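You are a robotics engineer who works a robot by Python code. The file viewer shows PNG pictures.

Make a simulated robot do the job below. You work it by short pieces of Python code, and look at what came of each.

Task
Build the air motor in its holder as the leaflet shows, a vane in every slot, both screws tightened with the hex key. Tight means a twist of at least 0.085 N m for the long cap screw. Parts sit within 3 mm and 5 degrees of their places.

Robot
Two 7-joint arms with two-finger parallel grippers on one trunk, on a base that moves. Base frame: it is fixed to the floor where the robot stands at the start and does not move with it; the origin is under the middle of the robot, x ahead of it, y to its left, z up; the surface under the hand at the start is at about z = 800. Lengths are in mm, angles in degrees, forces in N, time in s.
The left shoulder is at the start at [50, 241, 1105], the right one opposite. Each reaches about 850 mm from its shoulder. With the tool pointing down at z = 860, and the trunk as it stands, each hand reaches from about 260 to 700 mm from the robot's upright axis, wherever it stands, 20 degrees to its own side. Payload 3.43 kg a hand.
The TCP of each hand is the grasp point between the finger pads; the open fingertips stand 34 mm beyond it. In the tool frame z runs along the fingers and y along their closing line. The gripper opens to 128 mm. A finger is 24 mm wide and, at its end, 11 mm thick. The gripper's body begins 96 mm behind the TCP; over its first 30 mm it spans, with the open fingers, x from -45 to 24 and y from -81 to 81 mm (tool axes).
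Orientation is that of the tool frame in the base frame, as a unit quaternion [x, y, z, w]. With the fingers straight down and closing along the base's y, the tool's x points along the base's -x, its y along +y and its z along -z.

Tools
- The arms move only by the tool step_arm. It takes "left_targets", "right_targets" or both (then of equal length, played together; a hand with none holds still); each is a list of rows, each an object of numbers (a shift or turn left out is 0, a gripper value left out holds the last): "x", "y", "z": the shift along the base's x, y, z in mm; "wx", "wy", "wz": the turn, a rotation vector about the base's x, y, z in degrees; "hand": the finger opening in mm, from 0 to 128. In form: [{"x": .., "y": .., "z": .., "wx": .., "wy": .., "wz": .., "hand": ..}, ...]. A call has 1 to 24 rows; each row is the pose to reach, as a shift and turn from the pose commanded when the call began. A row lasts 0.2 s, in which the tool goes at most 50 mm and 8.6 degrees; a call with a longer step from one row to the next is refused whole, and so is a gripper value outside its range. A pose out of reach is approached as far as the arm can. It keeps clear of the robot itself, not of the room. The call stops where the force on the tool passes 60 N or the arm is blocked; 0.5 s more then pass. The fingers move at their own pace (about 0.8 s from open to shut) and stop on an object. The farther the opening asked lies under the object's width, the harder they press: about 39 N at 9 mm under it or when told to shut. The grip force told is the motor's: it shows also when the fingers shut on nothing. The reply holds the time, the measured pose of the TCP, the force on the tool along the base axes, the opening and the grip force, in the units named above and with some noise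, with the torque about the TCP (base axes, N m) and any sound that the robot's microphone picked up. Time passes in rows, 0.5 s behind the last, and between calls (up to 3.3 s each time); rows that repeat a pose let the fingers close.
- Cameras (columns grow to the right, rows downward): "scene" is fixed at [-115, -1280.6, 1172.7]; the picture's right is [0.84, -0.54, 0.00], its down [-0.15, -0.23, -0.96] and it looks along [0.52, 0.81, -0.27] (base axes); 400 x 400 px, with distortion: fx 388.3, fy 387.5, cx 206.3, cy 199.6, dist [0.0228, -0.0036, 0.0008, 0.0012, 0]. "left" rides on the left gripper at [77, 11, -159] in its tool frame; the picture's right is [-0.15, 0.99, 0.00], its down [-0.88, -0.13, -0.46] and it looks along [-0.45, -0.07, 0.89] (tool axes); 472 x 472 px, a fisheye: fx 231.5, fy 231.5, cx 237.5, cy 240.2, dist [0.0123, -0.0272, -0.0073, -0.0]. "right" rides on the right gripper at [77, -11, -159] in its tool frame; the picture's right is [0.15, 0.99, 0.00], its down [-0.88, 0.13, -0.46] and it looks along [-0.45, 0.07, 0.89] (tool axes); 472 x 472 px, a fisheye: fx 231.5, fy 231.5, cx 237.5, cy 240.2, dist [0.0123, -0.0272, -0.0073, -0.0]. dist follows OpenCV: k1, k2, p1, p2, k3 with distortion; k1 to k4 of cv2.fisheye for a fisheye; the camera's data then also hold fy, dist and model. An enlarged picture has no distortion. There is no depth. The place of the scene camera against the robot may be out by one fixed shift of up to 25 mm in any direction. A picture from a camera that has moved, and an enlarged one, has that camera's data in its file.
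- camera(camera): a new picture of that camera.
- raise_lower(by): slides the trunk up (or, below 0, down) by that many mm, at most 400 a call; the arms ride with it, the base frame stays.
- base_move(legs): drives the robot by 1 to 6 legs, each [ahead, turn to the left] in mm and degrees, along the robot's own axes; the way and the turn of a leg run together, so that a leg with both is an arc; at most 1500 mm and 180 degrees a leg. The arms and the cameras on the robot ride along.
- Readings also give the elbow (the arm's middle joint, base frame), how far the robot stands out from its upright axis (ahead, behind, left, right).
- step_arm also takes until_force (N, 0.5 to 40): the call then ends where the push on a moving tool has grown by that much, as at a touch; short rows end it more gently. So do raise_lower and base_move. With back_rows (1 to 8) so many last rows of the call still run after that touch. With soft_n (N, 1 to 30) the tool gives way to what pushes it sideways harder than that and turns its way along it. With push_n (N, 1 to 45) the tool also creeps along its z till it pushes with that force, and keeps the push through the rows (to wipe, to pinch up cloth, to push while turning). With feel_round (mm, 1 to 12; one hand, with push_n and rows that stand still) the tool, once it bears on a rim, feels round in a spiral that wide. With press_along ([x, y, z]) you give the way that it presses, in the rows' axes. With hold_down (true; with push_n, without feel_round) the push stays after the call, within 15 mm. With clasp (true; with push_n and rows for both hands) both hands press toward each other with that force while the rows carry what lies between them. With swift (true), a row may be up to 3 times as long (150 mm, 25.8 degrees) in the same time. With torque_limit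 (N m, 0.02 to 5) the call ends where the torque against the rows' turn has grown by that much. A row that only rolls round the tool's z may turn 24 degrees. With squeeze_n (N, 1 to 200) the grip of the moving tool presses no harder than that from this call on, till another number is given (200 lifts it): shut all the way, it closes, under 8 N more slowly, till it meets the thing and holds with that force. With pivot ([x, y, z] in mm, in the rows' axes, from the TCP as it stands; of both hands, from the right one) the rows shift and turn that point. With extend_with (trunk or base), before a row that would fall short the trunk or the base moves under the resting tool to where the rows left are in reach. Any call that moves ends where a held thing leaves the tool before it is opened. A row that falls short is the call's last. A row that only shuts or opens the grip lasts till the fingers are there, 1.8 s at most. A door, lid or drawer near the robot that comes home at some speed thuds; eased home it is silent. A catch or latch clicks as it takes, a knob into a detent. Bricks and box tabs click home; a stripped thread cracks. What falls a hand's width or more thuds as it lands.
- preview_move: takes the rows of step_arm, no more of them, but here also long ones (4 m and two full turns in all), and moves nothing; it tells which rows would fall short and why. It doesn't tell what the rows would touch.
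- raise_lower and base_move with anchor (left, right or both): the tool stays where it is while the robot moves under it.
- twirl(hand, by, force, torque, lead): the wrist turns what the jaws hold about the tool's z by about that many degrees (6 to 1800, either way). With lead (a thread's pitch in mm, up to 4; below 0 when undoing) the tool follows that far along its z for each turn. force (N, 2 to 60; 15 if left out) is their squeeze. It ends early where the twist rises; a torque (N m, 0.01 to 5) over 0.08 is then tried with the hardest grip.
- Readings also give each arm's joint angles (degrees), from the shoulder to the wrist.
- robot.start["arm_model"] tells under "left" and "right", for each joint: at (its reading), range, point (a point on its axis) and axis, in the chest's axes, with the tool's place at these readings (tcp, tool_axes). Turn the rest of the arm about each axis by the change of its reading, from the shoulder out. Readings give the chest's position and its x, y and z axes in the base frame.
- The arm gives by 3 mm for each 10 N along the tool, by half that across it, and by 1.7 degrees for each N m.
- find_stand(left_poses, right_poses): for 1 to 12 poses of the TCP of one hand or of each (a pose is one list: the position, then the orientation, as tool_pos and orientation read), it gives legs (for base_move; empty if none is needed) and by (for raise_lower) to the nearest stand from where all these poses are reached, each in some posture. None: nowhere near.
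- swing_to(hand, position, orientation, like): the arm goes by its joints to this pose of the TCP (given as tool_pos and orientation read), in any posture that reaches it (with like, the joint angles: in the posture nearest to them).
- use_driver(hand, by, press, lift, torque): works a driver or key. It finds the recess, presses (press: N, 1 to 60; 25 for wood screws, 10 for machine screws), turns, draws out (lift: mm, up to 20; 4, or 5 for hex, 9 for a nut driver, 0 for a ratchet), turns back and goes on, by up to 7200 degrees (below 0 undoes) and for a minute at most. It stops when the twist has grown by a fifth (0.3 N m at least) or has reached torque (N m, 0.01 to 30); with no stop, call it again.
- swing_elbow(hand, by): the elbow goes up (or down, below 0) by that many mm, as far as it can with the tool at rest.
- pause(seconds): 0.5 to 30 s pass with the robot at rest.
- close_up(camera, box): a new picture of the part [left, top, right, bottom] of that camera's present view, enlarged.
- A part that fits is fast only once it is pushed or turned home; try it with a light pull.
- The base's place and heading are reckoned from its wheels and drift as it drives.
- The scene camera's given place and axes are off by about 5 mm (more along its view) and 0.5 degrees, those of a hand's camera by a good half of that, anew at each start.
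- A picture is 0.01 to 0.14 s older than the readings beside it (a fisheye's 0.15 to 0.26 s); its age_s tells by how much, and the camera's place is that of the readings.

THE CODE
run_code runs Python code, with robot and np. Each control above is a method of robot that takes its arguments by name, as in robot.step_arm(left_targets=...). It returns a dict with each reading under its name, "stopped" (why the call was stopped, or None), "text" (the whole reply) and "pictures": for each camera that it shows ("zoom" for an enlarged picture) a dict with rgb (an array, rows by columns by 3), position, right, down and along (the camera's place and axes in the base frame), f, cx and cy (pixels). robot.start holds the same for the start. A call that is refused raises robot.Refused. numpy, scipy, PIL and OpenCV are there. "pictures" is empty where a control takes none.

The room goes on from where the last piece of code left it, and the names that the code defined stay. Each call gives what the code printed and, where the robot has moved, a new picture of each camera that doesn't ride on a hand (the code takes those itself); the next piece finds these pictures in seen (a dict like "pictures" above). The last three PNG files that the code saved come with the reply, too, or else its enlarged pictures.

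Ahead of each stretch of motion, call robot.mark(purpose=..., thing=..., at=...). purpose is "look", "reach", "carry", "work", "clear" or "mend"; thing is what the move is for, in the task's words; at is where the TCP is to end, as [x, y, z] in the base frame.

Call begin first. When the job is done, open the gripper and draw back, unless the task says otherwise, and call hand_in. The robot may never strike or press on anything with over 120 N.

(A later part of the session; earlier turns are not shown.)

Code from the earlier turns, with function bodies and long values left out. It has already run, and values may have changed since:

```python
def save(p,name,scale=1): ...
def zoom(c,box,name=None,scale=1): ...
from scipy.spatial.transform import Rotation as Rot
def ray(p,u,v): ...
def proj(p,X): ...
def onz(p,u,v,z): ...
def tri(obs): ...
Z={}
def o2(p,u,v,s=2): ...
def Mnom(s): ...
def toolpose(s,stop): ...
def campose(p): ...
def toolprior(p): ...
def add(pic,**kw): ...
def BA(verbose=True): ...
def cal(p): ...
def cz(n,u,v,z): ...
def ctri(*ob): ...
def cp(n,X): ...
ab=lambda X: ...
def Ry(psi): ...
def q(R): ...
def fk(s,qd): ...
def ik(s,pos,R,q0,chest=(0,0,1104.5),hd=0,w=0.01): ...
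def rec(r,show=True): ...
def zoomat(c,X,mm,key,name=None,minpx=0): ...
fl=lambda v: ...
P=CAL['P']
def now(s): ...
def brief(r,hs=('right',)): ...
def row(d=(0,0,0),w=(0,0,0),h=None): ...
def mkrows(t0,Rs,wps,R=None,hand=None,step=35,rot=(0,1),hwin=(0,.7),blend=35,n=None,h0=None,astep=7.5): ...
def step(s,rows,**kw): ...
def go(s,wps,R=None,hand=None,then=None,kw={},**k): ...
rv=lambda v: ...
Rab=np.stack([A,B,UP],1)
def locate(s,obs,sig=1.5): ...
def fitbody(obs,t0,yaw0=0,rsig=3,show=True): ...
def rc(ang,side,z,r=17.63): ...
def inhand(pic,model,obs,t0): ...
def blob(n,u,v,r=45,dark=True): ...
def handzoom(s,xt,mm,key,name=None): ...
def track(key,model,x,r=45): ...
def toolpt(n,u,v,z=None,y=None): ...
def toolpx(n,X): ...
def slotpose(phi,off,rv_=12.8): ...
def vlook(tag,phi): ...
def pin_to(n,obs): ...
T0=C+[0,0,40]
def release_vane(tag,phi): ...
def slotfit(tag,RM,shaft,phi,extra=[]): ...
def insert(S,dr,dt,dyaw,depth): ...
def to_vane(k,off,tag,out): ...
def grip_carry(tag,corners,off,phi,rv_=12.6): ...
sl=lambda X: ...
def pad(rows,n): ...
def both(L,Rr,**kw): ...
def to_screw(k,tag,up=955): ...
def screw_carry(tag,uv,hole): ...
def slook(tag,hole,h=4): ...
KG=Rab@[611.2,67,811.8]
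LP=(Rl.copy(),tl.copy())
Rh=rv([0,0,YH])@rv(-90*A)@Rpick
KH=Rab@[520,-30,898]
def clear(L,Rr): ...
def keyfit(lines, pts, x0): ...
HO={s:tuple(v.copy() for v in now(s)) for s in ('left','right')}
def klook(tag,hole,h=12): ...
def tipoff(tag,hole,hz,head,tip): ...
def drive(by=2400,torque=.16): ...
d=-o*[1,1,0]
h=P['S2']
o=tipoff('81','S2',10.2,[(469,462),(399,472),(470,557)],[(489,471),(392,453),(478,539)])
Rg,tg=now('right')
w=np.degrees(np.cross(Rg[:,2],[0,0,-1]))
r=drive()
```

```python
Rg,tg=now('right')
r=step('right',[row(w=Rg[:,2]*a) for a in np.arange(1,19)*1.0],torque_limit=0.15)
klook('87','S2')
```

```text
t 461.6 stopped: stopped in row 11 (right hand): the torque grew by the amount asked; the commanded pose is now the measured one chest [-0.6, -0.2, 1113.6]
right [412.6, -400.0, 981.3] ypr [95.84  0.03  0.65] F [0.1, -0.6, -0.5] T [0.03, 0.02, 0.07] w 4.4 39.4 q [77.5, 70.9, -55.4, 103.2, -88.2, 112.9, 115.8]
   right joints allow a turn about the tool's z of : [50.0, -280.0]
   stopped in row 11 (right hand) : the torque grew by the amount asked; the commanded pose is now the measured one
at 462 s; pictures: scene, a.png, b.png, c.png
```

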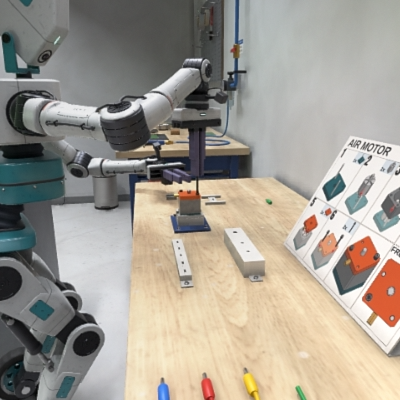

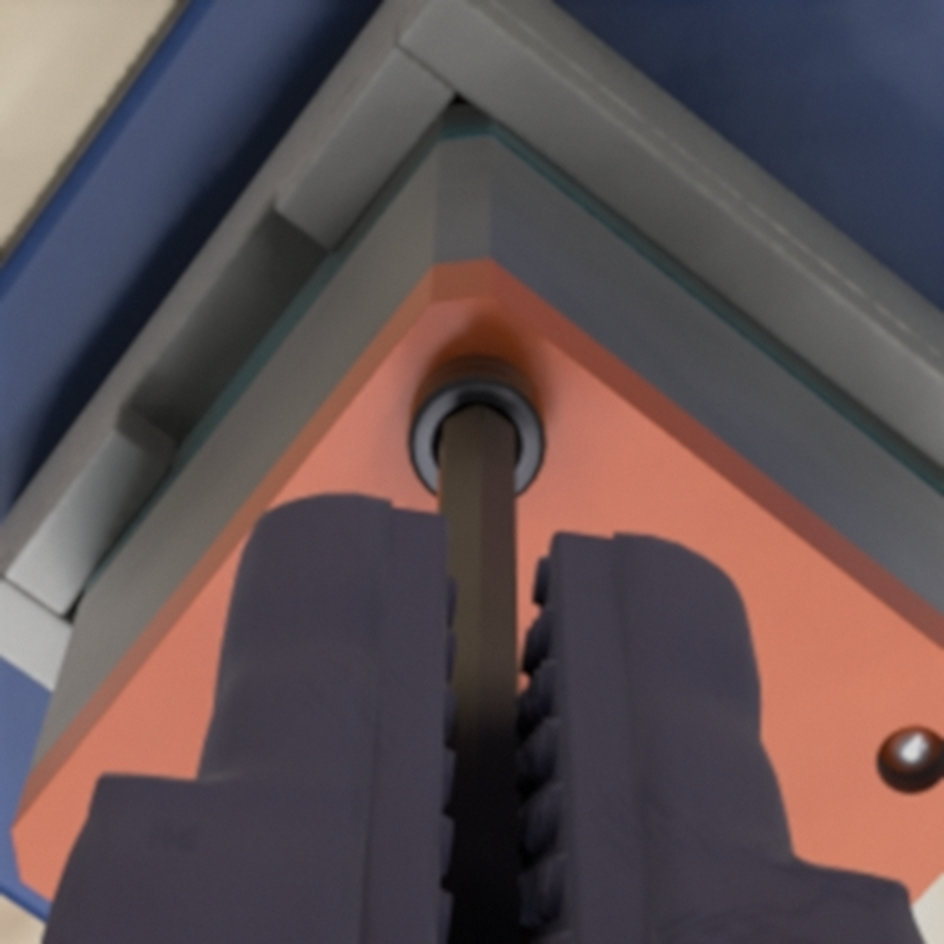

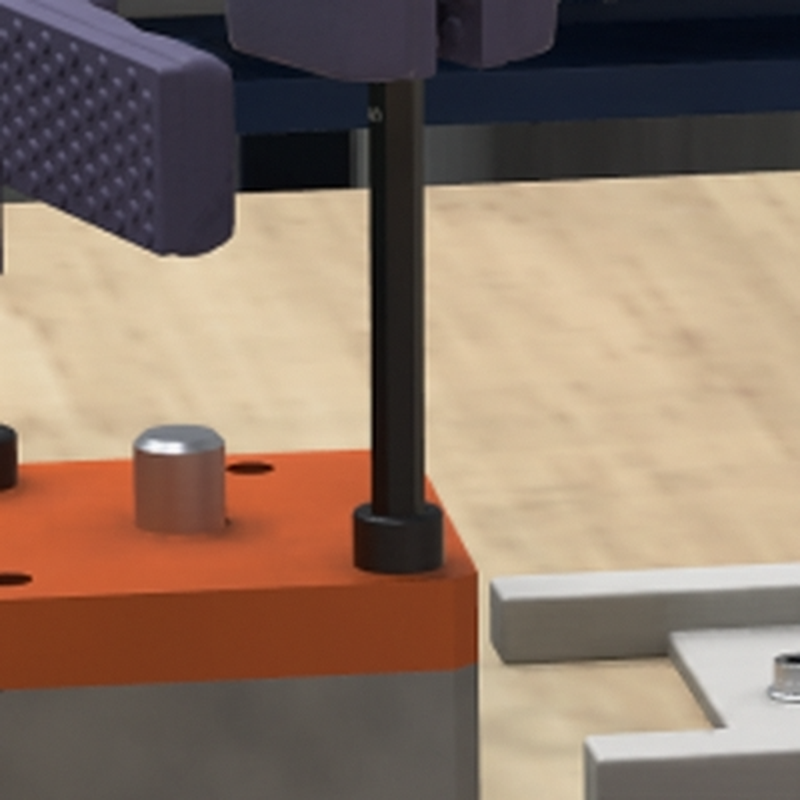

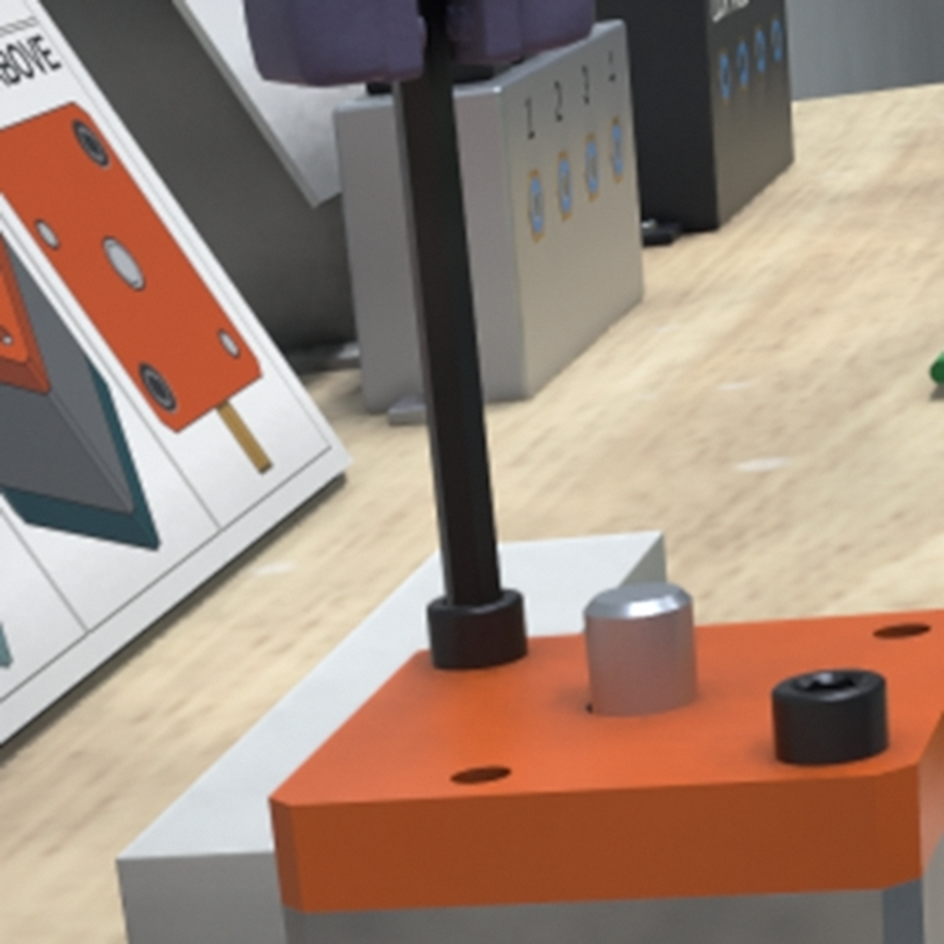

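```python
Rg,tg=now('right');Rl,tl=now('left')
Rho,tho=HO['right'];tho=tho+(tl-HO['left'][1]);print(tl-HO['left'][1])
robot.mark(purpose='carry',thing='hex key',at=fl(tho))
rows=[row([0,0,1],[0,0,2.5]),row([0,0,4],[0,0,3]),row([0,0,8],[0,0,3])]
m1=tho+Rl[:,2]*85;m1[2]=1000
rest=mkrows(tg+[0,0,8],Rg,[[tg[0]+3,tg[1],1002],m1],[0,0,128],step=14,blend=10,rot=(.0,1),astep=8.5)
for x in rest: x['z']+=8;x['wz']+=3
print(len(rows+rest),robot.preview_move(right_targets=rows+rest)['text'])
r=step('right',rows+rest)
zoomat('scene',T0+[0,0,-5],100,'s88','b.png');zoomat('left',T0+[0,0,-5],110,'l88','c.png')
r=go('right',[tho+Rl[:,2]*30,tho],Rho,rot=(0,.9),step=14,astep=8.5,blend=15)
zoomat('left',KH+[0,0,20],110,'l89','a.png');
```

```text
[-0.15  0.15  0.11]
24 every row is in reach
t 466.7 stopped: None chest [-0.6, 0.0, 1113.0]
right [460.3, -317.2, 998.9] ypr [-133.07    0.63   -0.27] F [0.0, -0.7, -0.4] T [-0.01, -0.02, -0.03] w 4.4 39.4 q [97.6, 56.6, -78.1, 96.3, -83.4, 108.3, -5.7]
   right joints allow a turn about the tool's z of : [180.0, -160.0]
18 rows
t 470.8 stopped: None chest [-0.0, -0.4, 1112.9]
right [466.3, -234.6, 955.5] ypr [-32.05  -0.22   0.77] F [0.4, 0.1, 0.8] T [0.01, -0.02, -0.01] w 4.4 39.0 q [91.8, 47.9, -77.8, 100.1, -86.1, 102.4, -95.2]
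   right joints allow a turn about the tool's z of : [270.0, -70.0]
at 471 s; pictures: scene, b.png, c.png, a.png
```

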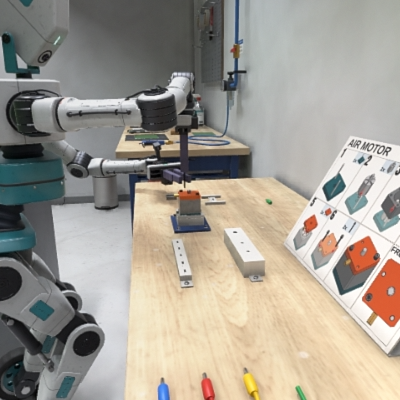

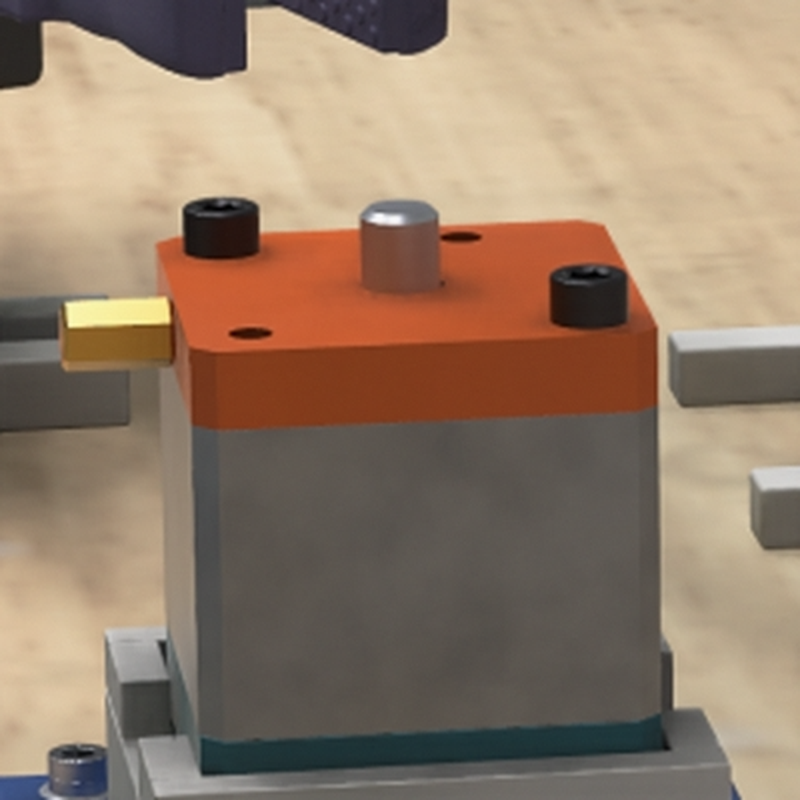

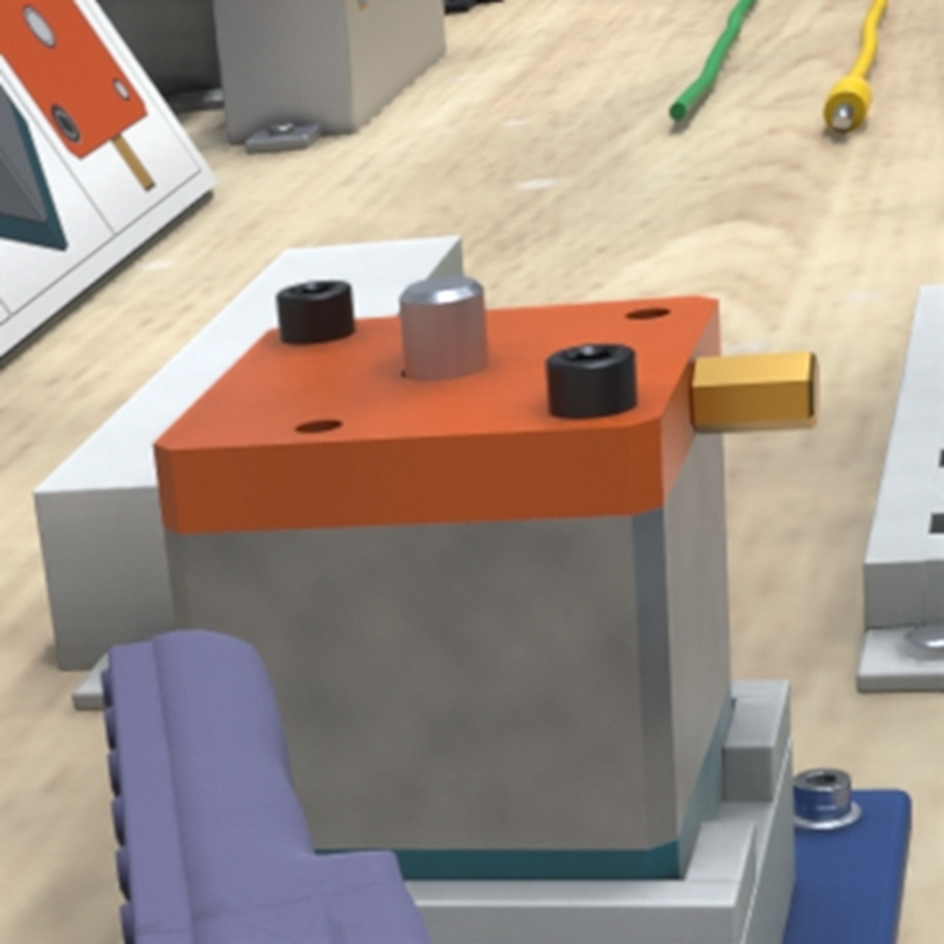

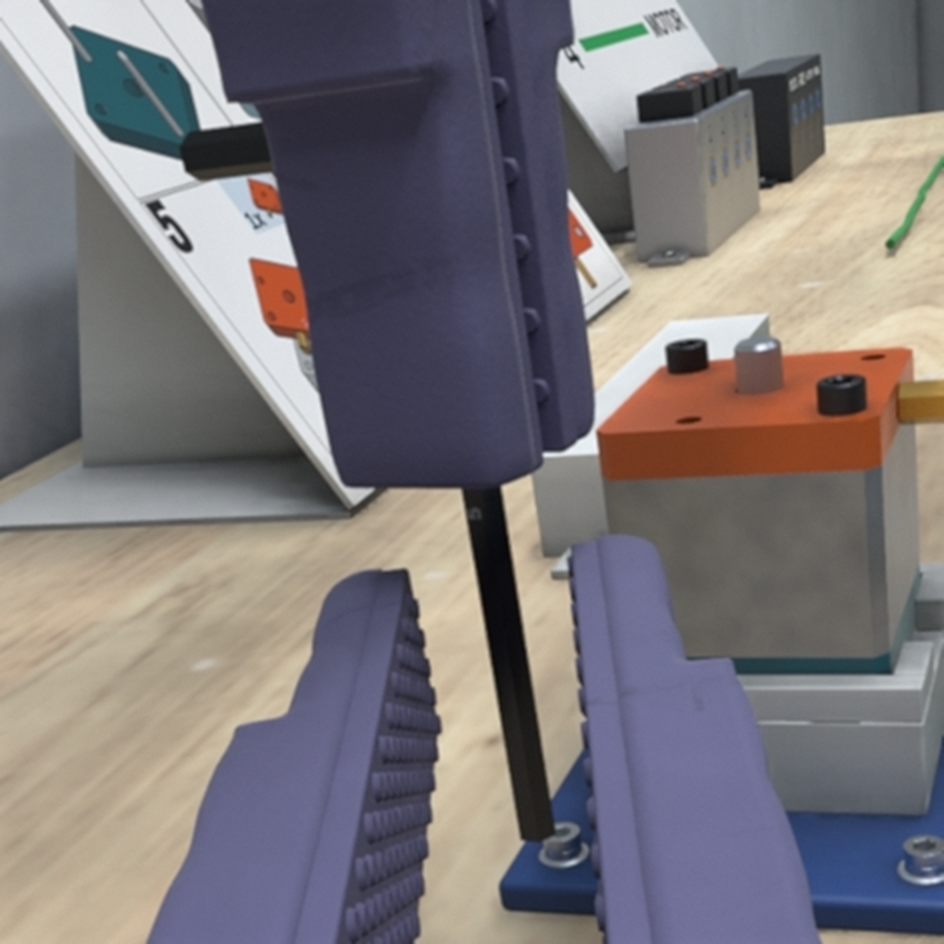

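```python
print(now('left')); print(now('right'))
print('LP',LP); print('KG',KG); print('HO',HO); print('KH',KH); print('Rh',Rh)
```

```text
(array([[ 0.  , -1.  , -0.08],
       [ 0.  ,  0.08, -1.  ],
       [ 1.  ,  0.  ,  0.  ]]), array([ 467.86, -204.39,  897.93]))
(array([[-0.85,  0.53,  0.  ],
       [ 0.53,  0.85,  0.01],
       [ 0.  ,  0.01, -1.  ]]), array([ 465.69, -234.53,  956.77]))
LP (array([[-0.4 , -0.82,  0.42],
       [-0.92,  0.36, -0.18],
       [-0.  , -0.46, -0.89]]), array([ 575.13, -178.15,  838.53]))
KG [ 587.54 -181.25  811.8 ]
HO {'left': (array([[ 0.  , -1.  , -0.08],
       [-0.  ,  0.08, -1.  ],
       [ 1.  ,  0.  ,  0.  ]]), array([ 468.01, -204.54,  897.87])), 'right': (array([[-0.85,  0.53, -0.  ],
       [ 0.53,  0.85,  0.01],
       [ 0.  ,  0.  , -1.  ]]), array([ 466.74, -233.52,  956.83]))}
KH [ 465.32 -234.05  898.  ]
Rh [[-0.   -1.   -0.08]
 [ 0.    0.08 -1.  ]
 [ 1.   -0.    0.  ]]
at 471 s; pictures: none, as the robot has not moved
```

```python
z=handzoom('left',[0,0,28],70,'l90','a.png')
z=zoomat('scene',KG,160,'s90','b.png')
z=zoomat('scene',KH,200,'s90b','c.png')
Rl,tl=now('left');Rg,tg=now('right')
print('key grasp point in left tool frame at pick', LP[0].T@(KG-LP[1]))
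print('KH in left frame now', Rl.T@(KH-tl), 'right tcp in left frame now',Rl.T@(tg-tl),'then',HO['left'][0].T@(HO['right'][1]-HO['left'][1]))
```

```text
key grasp point in left tool frame at pick [-2.05  0.95 29.55]
KH in left frame now [ 0.05  0.2  29.77] right tcp in left frame now [58.82 -0.14 30.26] then [58.95 -0.93 29.  ]
at 471 s; pictures: a.png, b.png, c.png
```

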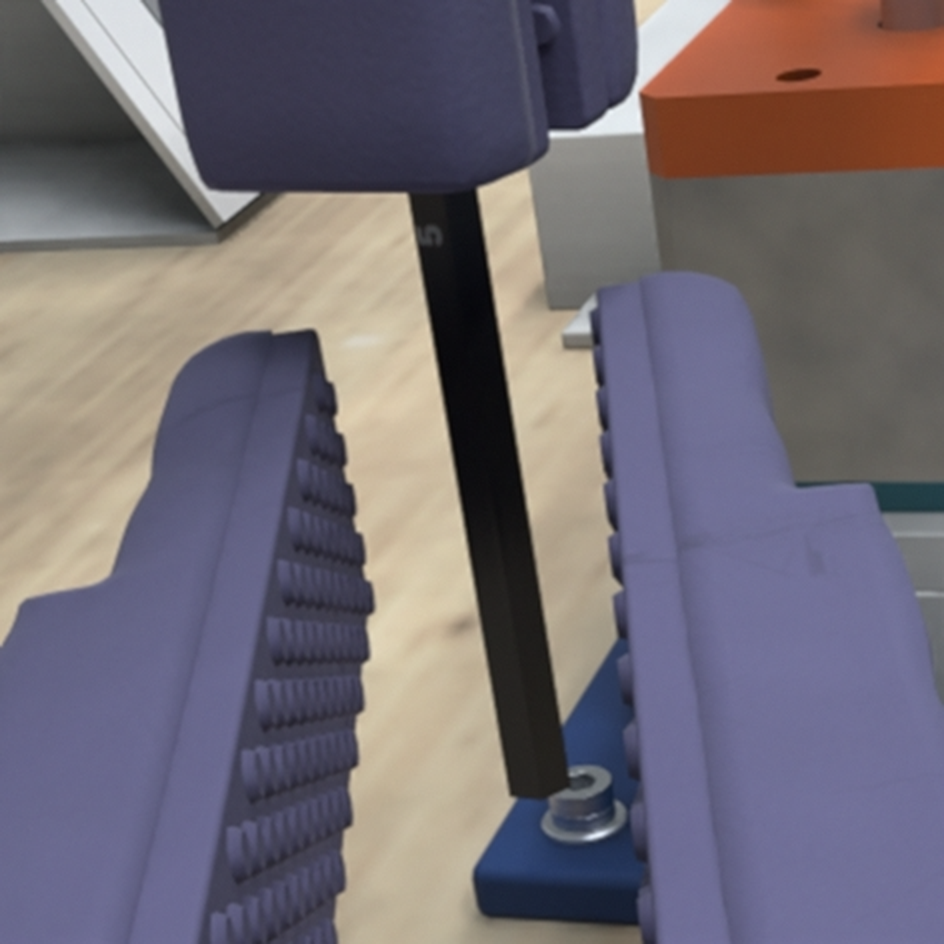

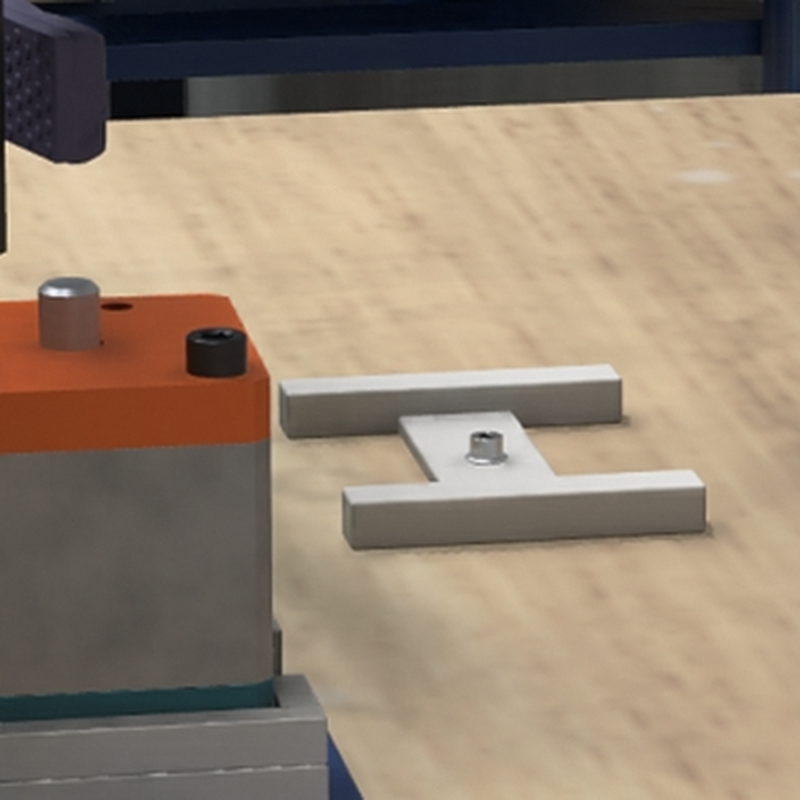

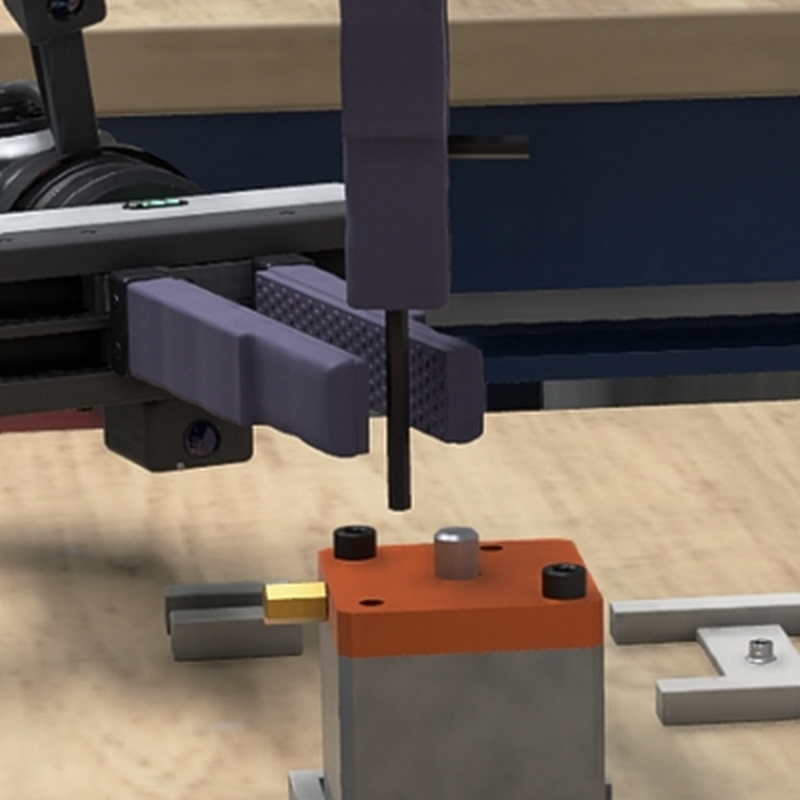

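```python
Rl,tl=now('left')
e=Rl[:,2]*2.5+Rl[:,1]*0.4
robot.mark(purpose='reach',thing='hex key',at=fl(tl+e))
r=step('left',[row(e),row(e,h=0),row(e,h=0)],squeeze_n=200)
print(r['text'][:900])
z=handzoom('left',[0,0,28],70,'l91','a.png')
z=zoomat('scene',KH,160,'s91b','c.png')
```

```text
t 471.8 stopped: None chest [-0.0, -0.4, 1112.9]
left [466.5, -206.0, 898.5] ypr [ 90.11   4.36 -90.  ] F [0.1, -0.1, -0.2] T [0.01, 0.0, 0.02] w 4.1 38.3 q [42.7, 2.2, -52.6, 67.2, -59.9, 48.7, -84.2]
   left_mean force : [-0.06, -0.09, 0.42]
   right_mean force : [0.07, 0.28, -0.36]
   left joints allow a turn about the tool's z of : [90.0, -310.0]
time_s: 471.8
left_tool_pos: [466.5, -206.0, 898.5]
left_orientation: [0.481, -0.518, 0.48, 0.519]
left_ft_force: [0.1, -0.1, -0.2]
left_mean force: [-0.06, -0.09, 0.42]
left_ft_torque: [0.01, 0.0, 0.02]
left_grip_width: 4.1
left_grasp_force: 38.3
left_joint angles: [42.7, 2.2, -52.6, 67.2, -59.9, 48.7, -84.2]
left_elbow: [268.9, 238.1, 892.1]
right_tool_pos: [466.2, -234.8, 955.4]
right_orientation: [0.276, 0.961, 0.006, 0.001]
right_ft_force: [0.1, 0.3, -0.5]
right_mean force: [0.07, 0.28, -0.36]
right_ft_torque: [0.0, 0.0, -0.02]
right_grip_width: 4.4
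right_grasp_force: 39.1
right_joint angles: [91.8, 48.0, -77.8, 100.2, -86.1, 102.4, -95.2]
right_elbow: [271.5, -458.5, 1124.5]
left joints allow a turn about the tool's z of: [90.0, -310.0]
trunk travel left (down, up): [-285.0, 116.0]
robot x, y, heading: [-3.2, 0.7, 0.2]
stands out: [544.0, 280.0, 309.0, 526.0]
chest position: [-0.0,
at 472 s; pictures: scene, a.png, c.png
```

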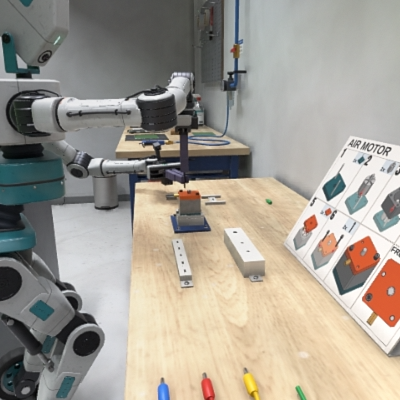

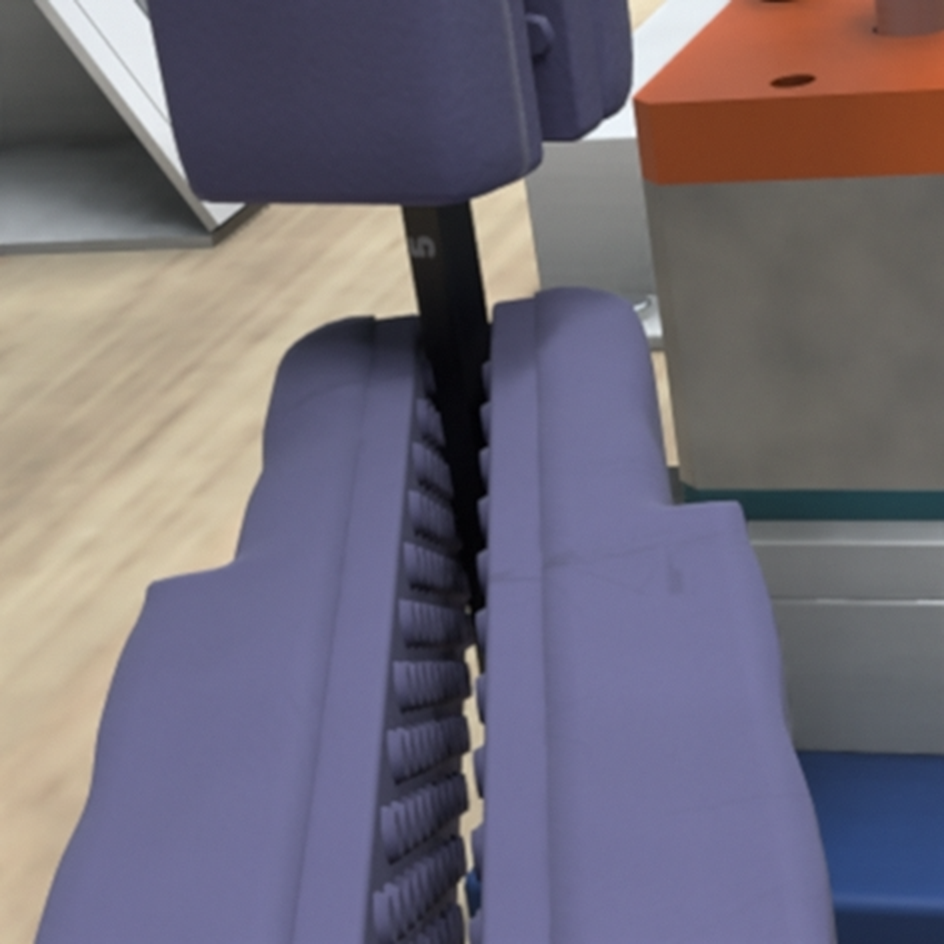

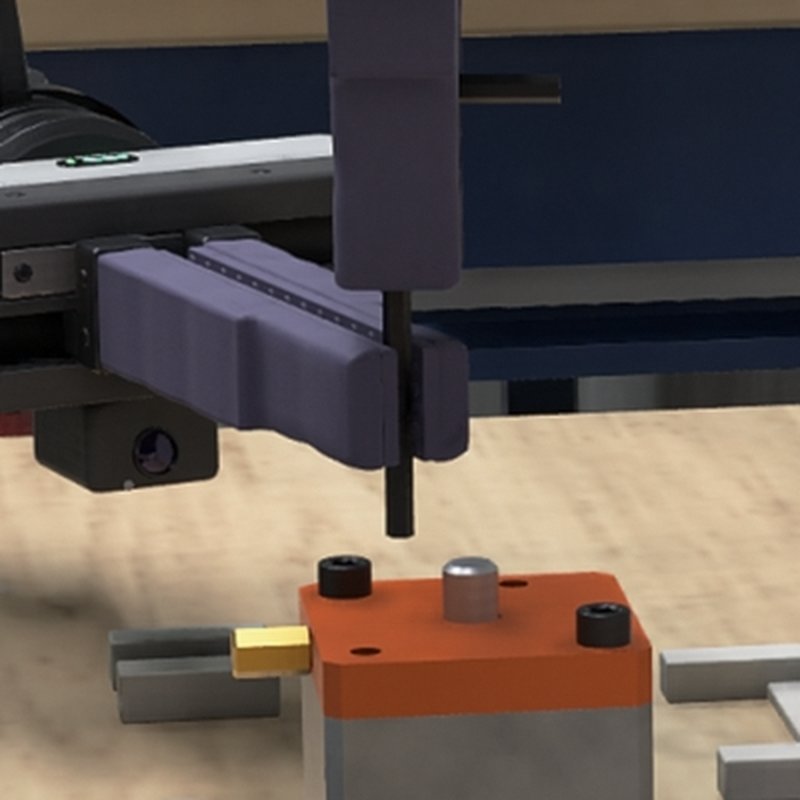

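```python
Rl,tl=now('left');Rg,tg=now('right')
print(robot.start['left_tool_pos'],robot.start['right_tool_pos'],robot.start['right_orientation'],robot.start['left_orientation'])
for end in (Rab@[470,-280,1010],Rab@[450,-250,1010],Rab@[520,-250,1010]):
    RR=[row(h=26)]+mkrows(tg,Rg,[tg+[0,0,55],end],None,None,blend=8)
    print(end,len(RR),robot.preview_move(right_targets=RR)['text'][:400])
kz=Rl.T@(np.r_[tg[:2],tl[2]]-tl);print(kz)
LL=mkrows(tl,Rl,[LP[1]+[0,0,75],LP[1]+[0,0,25]],LP[0],None,rot=(0,.85))
print(len(LL),robot.preview_move(left_targets=LL)['text'][:600])
for rw in LL:
    R2=rv([rw['wx'],rw['wy'],rw['wz']])@Rl;t2=tl+[rw['x'],rw['y'],rw['z']]
    pts=[t2+R2@np.array(p) for p in ([0,0,34],[-28,0,30],[68,0,30],[-45,81,-96],[-45,-81,-96],[24,81,-96],[24,-81,-96],[-60,0,-130])]
    print(np.round(t2),np.round([p[2] for p in pts]))
```

```text
[440.3, -8.1, 1104.9] [314.6, -398.4, 1075.2] [0.001, 1.0, 0.0, -0.001] [-0.001, 1.0, 0.0, 0.0]
[ 320.14 -443.63 1010.  ] 13 every row is in reach
[ 313.7  -408.16 1010.  ] 12 every row is in reach
[ 377.95 -435.96 1010.  ] 12 every row is in reach
[-0.02 -0.99 28.52]
19 left hand would fall short: row 15, 16, 17, 18, 19 (row 15: the arm would meet the other arm; short by 9.0 mm and 3.0 degrees; no clear posture reaches the last pose from here; it does with the base 100.0 mm ahead and 0.0 to the left; it does with the tool turned by [-6.0, -14.0, 0.0] degrees about the base axes; with extend_with the robot looks for a place from which the rows are in reach)
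[ 468. -206.  899.] [898. 870. 966. 855. 855. 924. 924. 840.]
[ 471. -205.  899.] [898. 870. 966. 858. 861. 927. 929. 846.]
[ 476. -204.  900.] [896. 869. 964. 862. 870. 931. 938. 855.]
[ 484. -202.  901.] [894. 868. 961. 869. 883. 937. 950. 868.]
[ 493. -199.  902.] [892. 867. 957. 879. 900. 944. 965. 885.]
[ 503. -197.  904.] [890. 866. 952. 889. 918. 950. 980. 904.]
[ 514. -194.  905.] [888. 867. 946. 899. 936. 956. 993. 923.]
[ 524. -191.  906.] [ 886.  867.  939.  909.  954.  960. 1005.  941.]
[ 534. -189.  908.] [ 884.  869.  932.  919.  970.  964. 1015.  958.]
[ 544. -186.  909.] [ 883.  871.  924.  928.  986.  966. 1024.  975.]
[ 554. -184.  910.] [ 882.  873.  915.  936.  999.  966. 1029.  989.]
[ 564. -181.  907.] [ 878.  873.  903.  942. 1009.  963. 1031.  999.]
[ 572. -179.  901.] [ 871.  869.  888.  942. 1012.  955. 1025. 1004.]
[ 575. -178.  891.] [ 861.  863.  869.  937. 1010.  942. 1015. 1003.]
[ 575. -178.  881.] [ 851.  855.  854.  930. 1004.  930. 1004.  997.]
[ 575. -178.  874.] [843. 847. 847. 922. 996. 922. 996. 989.]
[ 575. -178.  868.] [838. 841. 841. 917. 990. 916. 990. 984.]
[ 575. -178.  865.] [834. 838. 838. 913. 987. 913. 987. 980.]
[ 575. -178.  864.] [833. 837. 837. 912. 986. 912. 986. 979.]
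at 472 s; pictures: scene
```

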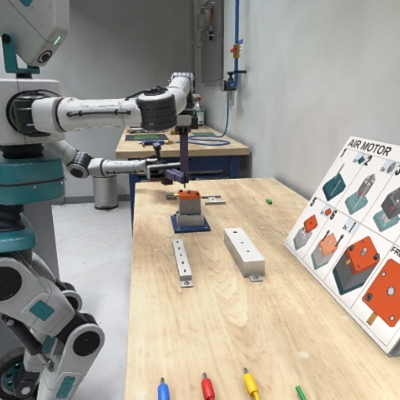

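```python
Rl,tl=now('left');Rg,tg=now('right')
end=np.array([315,-420,1040.])
RR=[row(h=32)]+mkrows(tg,Rg,[tg+[0,0,60],end],None,None,blend=12)
pv=robot.preview_move(right_targets=RR)['text'];print(pv)
if 'every row is in reach' not in pv:
    end=Rab@[470,-280,1010];RR=[row(h=32)]+mkrows(tg,Rg,[tg+[0,0,55],end],None,None,blend=8)
for rw in RR: print({k:round(v,1) for k,v in rw.items() if k in 'xyz' or k=='hand'})
```

```text
every row is in reach
{'x': 0.0, 'y': 0.0, 'z': 0.0, 'hand': 32.0}
{'x': 0.0, 'y': 0.0, 'z': 5.5}
{'x': 0.0, 'y': 0.0, 'z': 21.9}
{'x': -0.0, 'y': -0.0, 'z': 49.3}
{'x': -16.5, 'y': -20.2, 'z': 62.6}
{'x': -37.1, 'y': -45.6, 'z': 65.8}
{'x': -57.7, 'y': -71.0, 'z': 69.0}
{'x': -78.4, 'y': -96.4, 'z': 72.2}
{'x': -99.0, 'y': -121.8, 'z': 75.4}
{'x': -119.7, 'y': -147.2, 'z': 78.6}
{'x': -136.9, 'y': -168.3, 'z': 81.2}
{'x': -147.2, 'y': -181.0, 'z': 82.8}
{'x': -150.6, 'y': -185.2, 'z': 83.4}
at 472 s; pictures: scene
```

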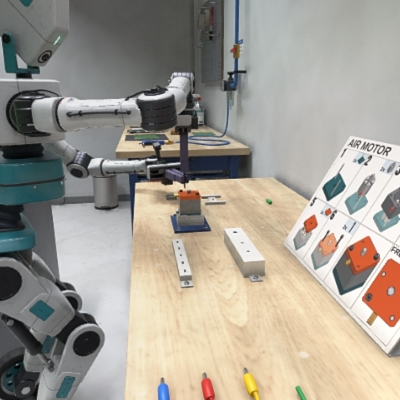

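```python
RR=[row(h=32)]+mkrows(tg,Rg,[tg+[0,0,68],end],None,None,blend=14)
pv=robot.preview_move(right_targets=RR)['text'];print(pv)
if 'every row is in reach' not in pv:
    RR=[row(h=32)]+mkrows(tg,Rg,[tg+[0,0,60],end],None,None,blend=12)
robot.mark(purpose='clear',thing='hex key',at=fl(end))
r=step('right',RR)
print(r['left_grip_width'],r['left_tool_pos'],[l for l in r['text'].split('\n') if 'sound' in l.lower()])
z=handzoom('left',[20,0,28],140,'l92','a.png')
z=zoomat('scene',KH+[0,0,20],160,'s92b','c.png')
Rl,tl=now('left')
LL=mkrows(tl,Rl,[LP[1]+[0,0,75],LP[1]+[0,0,18]],LP[0],None,rot=(0,.85))
print(len(LL),robot.preview_move(left_targets=LL)['text'][:600])
print([k for k in Z if k[0]=='l'])
```

```text
every row is in reach
t 475.4 stopped: None chest [0.5, -0.8, 1114.4]
right [314.9, -419.4, 1041.1] ypr [-31.94  -0.     0.83] F [-0.6, -0.1, 0.1] T [-0.04, -0.01, 0.01] w 32.4 0.1 q [151.1, 86.2, -120.8, 115.5, -72.0, 115.1, -115.6]
   right joints allow a turn about the tool's z of : [280.0, -50.0]
4.1 [466.5, -205.9, 898.5] []
19 every row is in reach
['l_hold', 'l_hous', 'l_cov', 'l_key', 'l_rot', 'l_lf', 'l_f1', 'l_f2', 'l1_f', 'l3', 'l4', 'l8', 'l8h', 'l13', 'l14', 'l18', 'l19', 'l21', 'l23', 'l24', 'l25', 'l26', 'l27', 'l29', 'l31', 'l32', 'l33', 'l35', 'l37', 'l38', 'l39', 'l41', 'l43', 'l44', 'l45', 'l47k', 'l50', 'l51', 'l53', 'l55', 'l56', 'l57', 'l59', 'l61', 'l62', 'l63', 'l65', 'l66', 'l68', 'l69', 'l70', 'l72', 'l73', 'l74', 'l75', 'l76', 'l76z', 'l77', 'l78', 'l79', 'l81', 'l83', 'l86', 'l87', 'l88', 'l89', 'l90', 'l91', 'l92']
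at 475 s; pictures: scene, a.png, c.png
```

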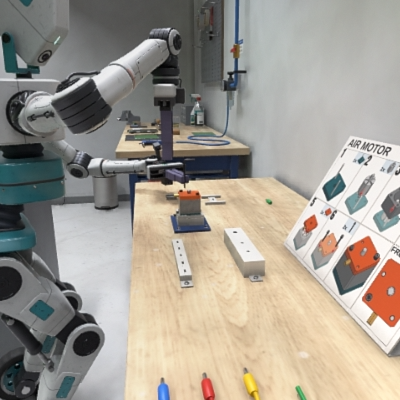

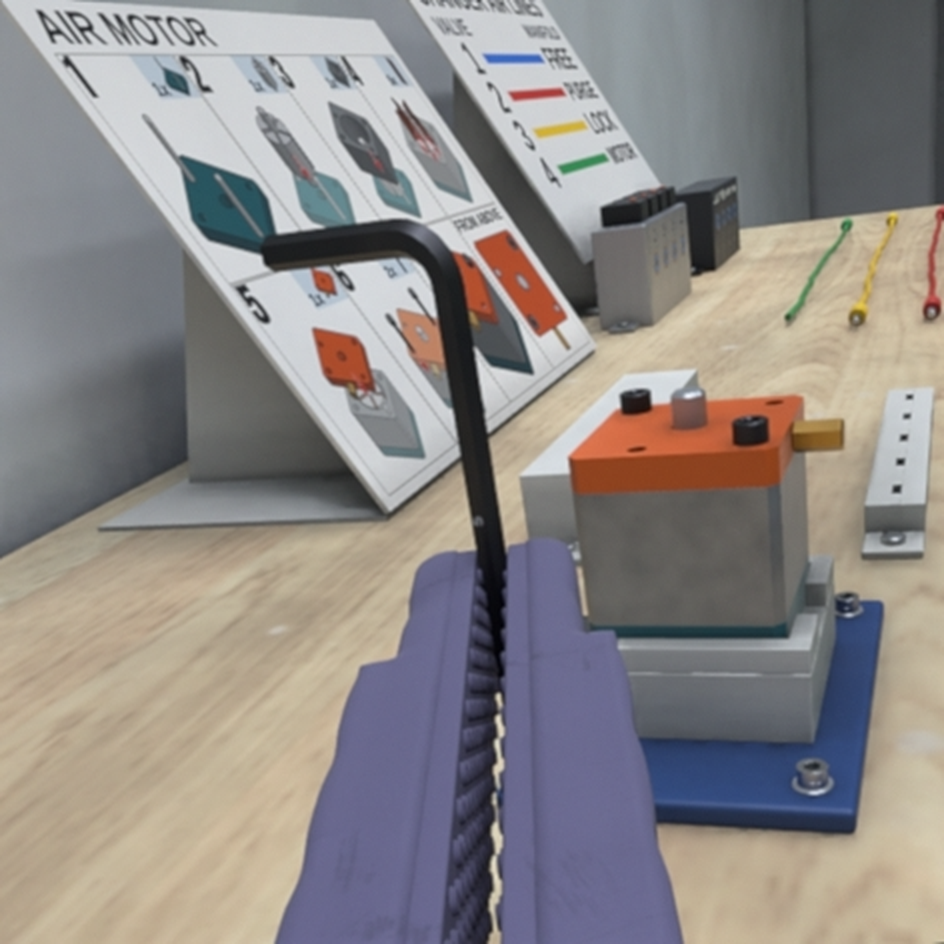

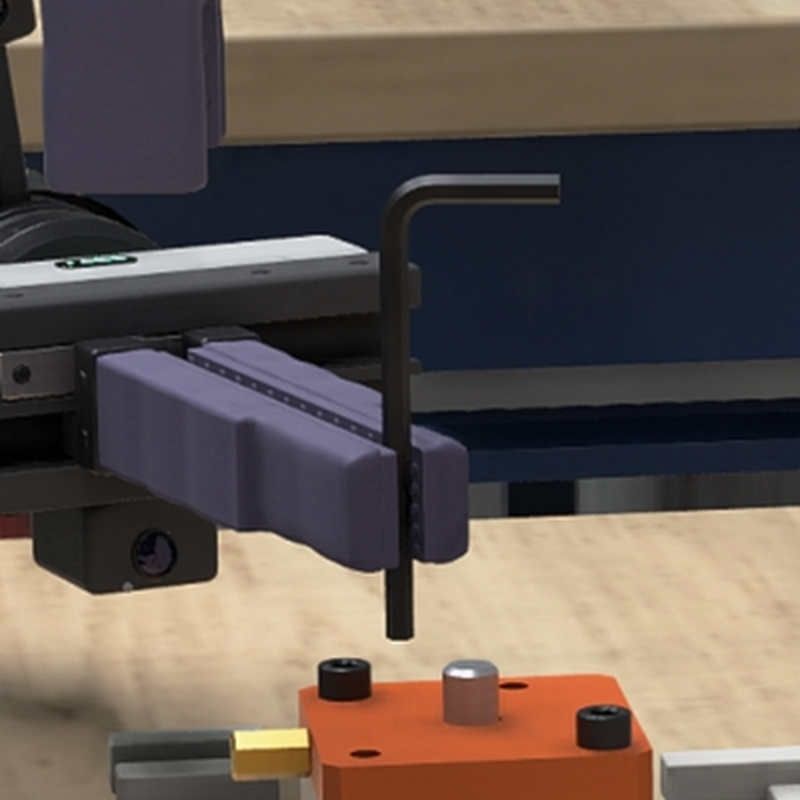

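```python
from PIL import Image
ims=[Image.fromarray(Z[k]['rgb']).resize((620,620)) for k in ('l66','l68','l69','l70','l72','l92')]
M=Image.new('RGB',(1860,1240))
for i,im in enumerate(ims): M.paste(im,((i%3)*620,(i//3)*620))
M.save('a.png')
print([(k,Z[k]['rgb'].shape,Z[k]['stop']) for k in ('l66','l68','l69','l70','l72','l92')])
print({k:np.round(ab(v),1) for k,v in P.items() if 'k' in k.lower()})
```

```text
[('l66', (472, 472, 3), 66), ('l68', (472, 472, 3), 68), ('l69', (472, 472, 3), 69), ('l70', (472, 472, 3), 70), ('l72', (472, 472, 3), 72), ('l92', (472, 472, 3), 91)]
{'blk_c': array([ 584.5, -532.6,  835.1]), 'blk_d': array([ 628.5, -533.1,  834.9]), 'kr1': array([591.2,  83. , 808.8]), 'kr2': array([590.9,  94.5, 808.9]), 'kr3': array([660.4,  94.9, 808.9]), 'kr4': array([660.8,  83.4, 808.9]), 'K1': array([ 541.9, -153.3,  881.7]), 'K2': array([ 544.9, -156.3,  881.7]), 'K3': array([ 544.9, -208.3,  881.7]), 'K4': array([ 541.9, -211.3,  881.7]), 'kbolt': array([626.3,  47.9, 808.3]), 'k5': array([611. ,  48. , 814.6])}
at 475 s; pictures: a.png
```

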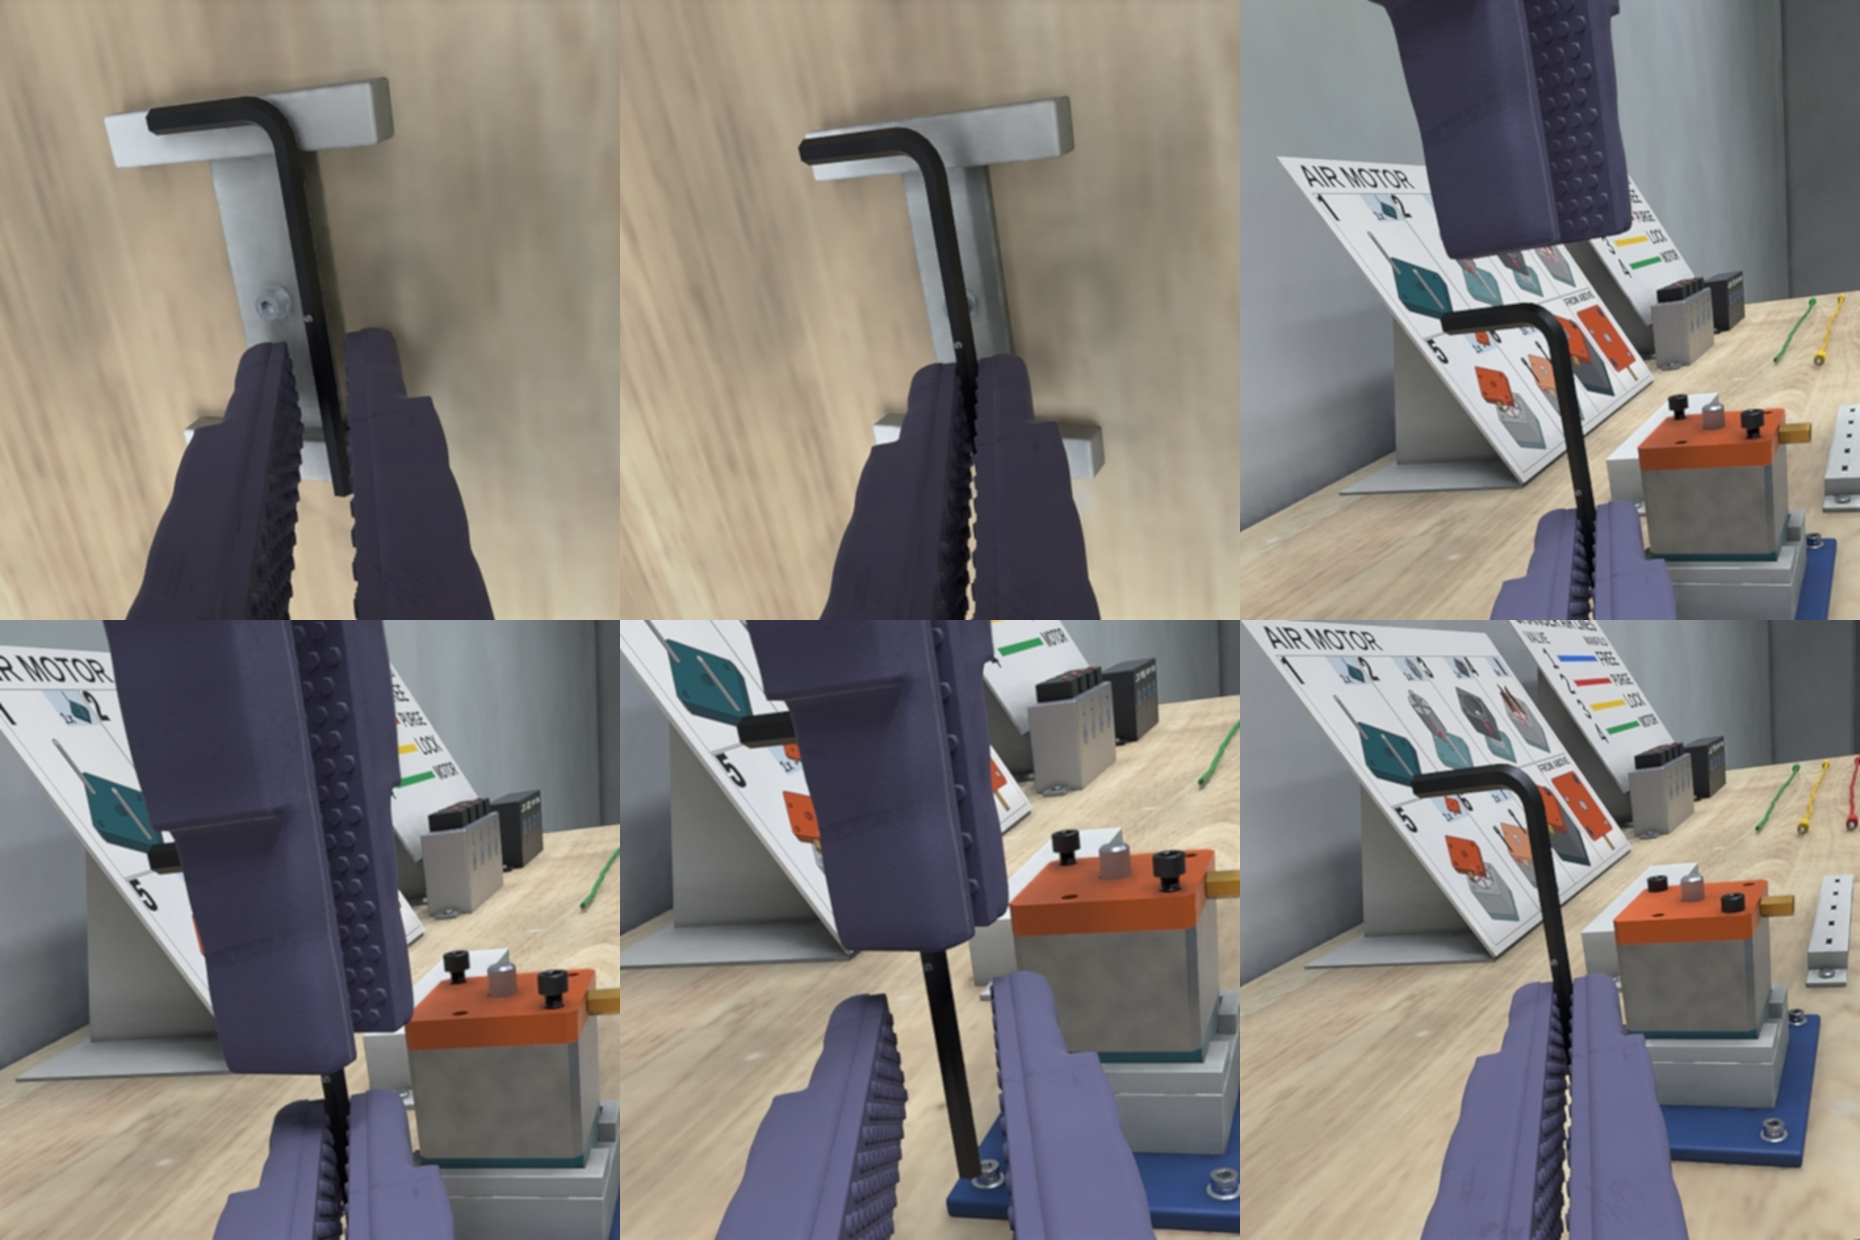

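```python
print('tip',toolpt('l69',309,493,z=43),toolpt('l92',265,254,z=43));print('5',toolpt('l69',514.6,750.6,z=28),toolpt('l92',479,521,z=28))
tgt=LP[1]+[0,0,14]
robot.mark(purpose='carry',thing='hex key',at=fl(LP[1]))
r=go('left',[LP[1]+[0,0,70],tgt],LP[0],rot=(0,.8))
z=handzoom('left',[20,0,28],140,'l93','a.png')
z=zoomat('scene',KG+[0,0,10],120,'s93b','c.png')
Rl,tl=now('left');print(tl-LP[1],np.degrees(Rot.from_matrix(Rl@LP[0].T).as_rotvec()))
for k in ('kr1','kr2','kr3','kr4','kbolt'): print(k,cp('l93',P[k]))
```

```text
tip [ 63.92 -30.81  43.  ] [ 64.47 -29.94  43.  ]
5 [18.19 -2.17 28.  ] [18.72 -1.12 28.  ]
21 rows
t 479.9 stopped: None chest [0.5, -0.8, 1114.4]
left [575.3, -178.5, 850.5] ypr [ 64.03 -24.87 -11.44] F [-0.9, -0.1, -0.3] T [0.03, -0.03, -0.03] w 4.1 39.0 q [86.8, -17.5, -96.9, 48.9, -108.8, 64.4, -41.2]
   left joints allow a turn about the tool's z of : [40.0, -140.0]
[ 0.48 -0.16 12.21] [-0.1  -0.14  0.04]
kr1 [655.45 678.39]
kr2 [662.35 732.11]
kr3 [366.39 702.76]
kr4 [353.92 655.28]
kbolt [464.58 496.24]
at 480 s; pictures: scene, a.png, c.png
```

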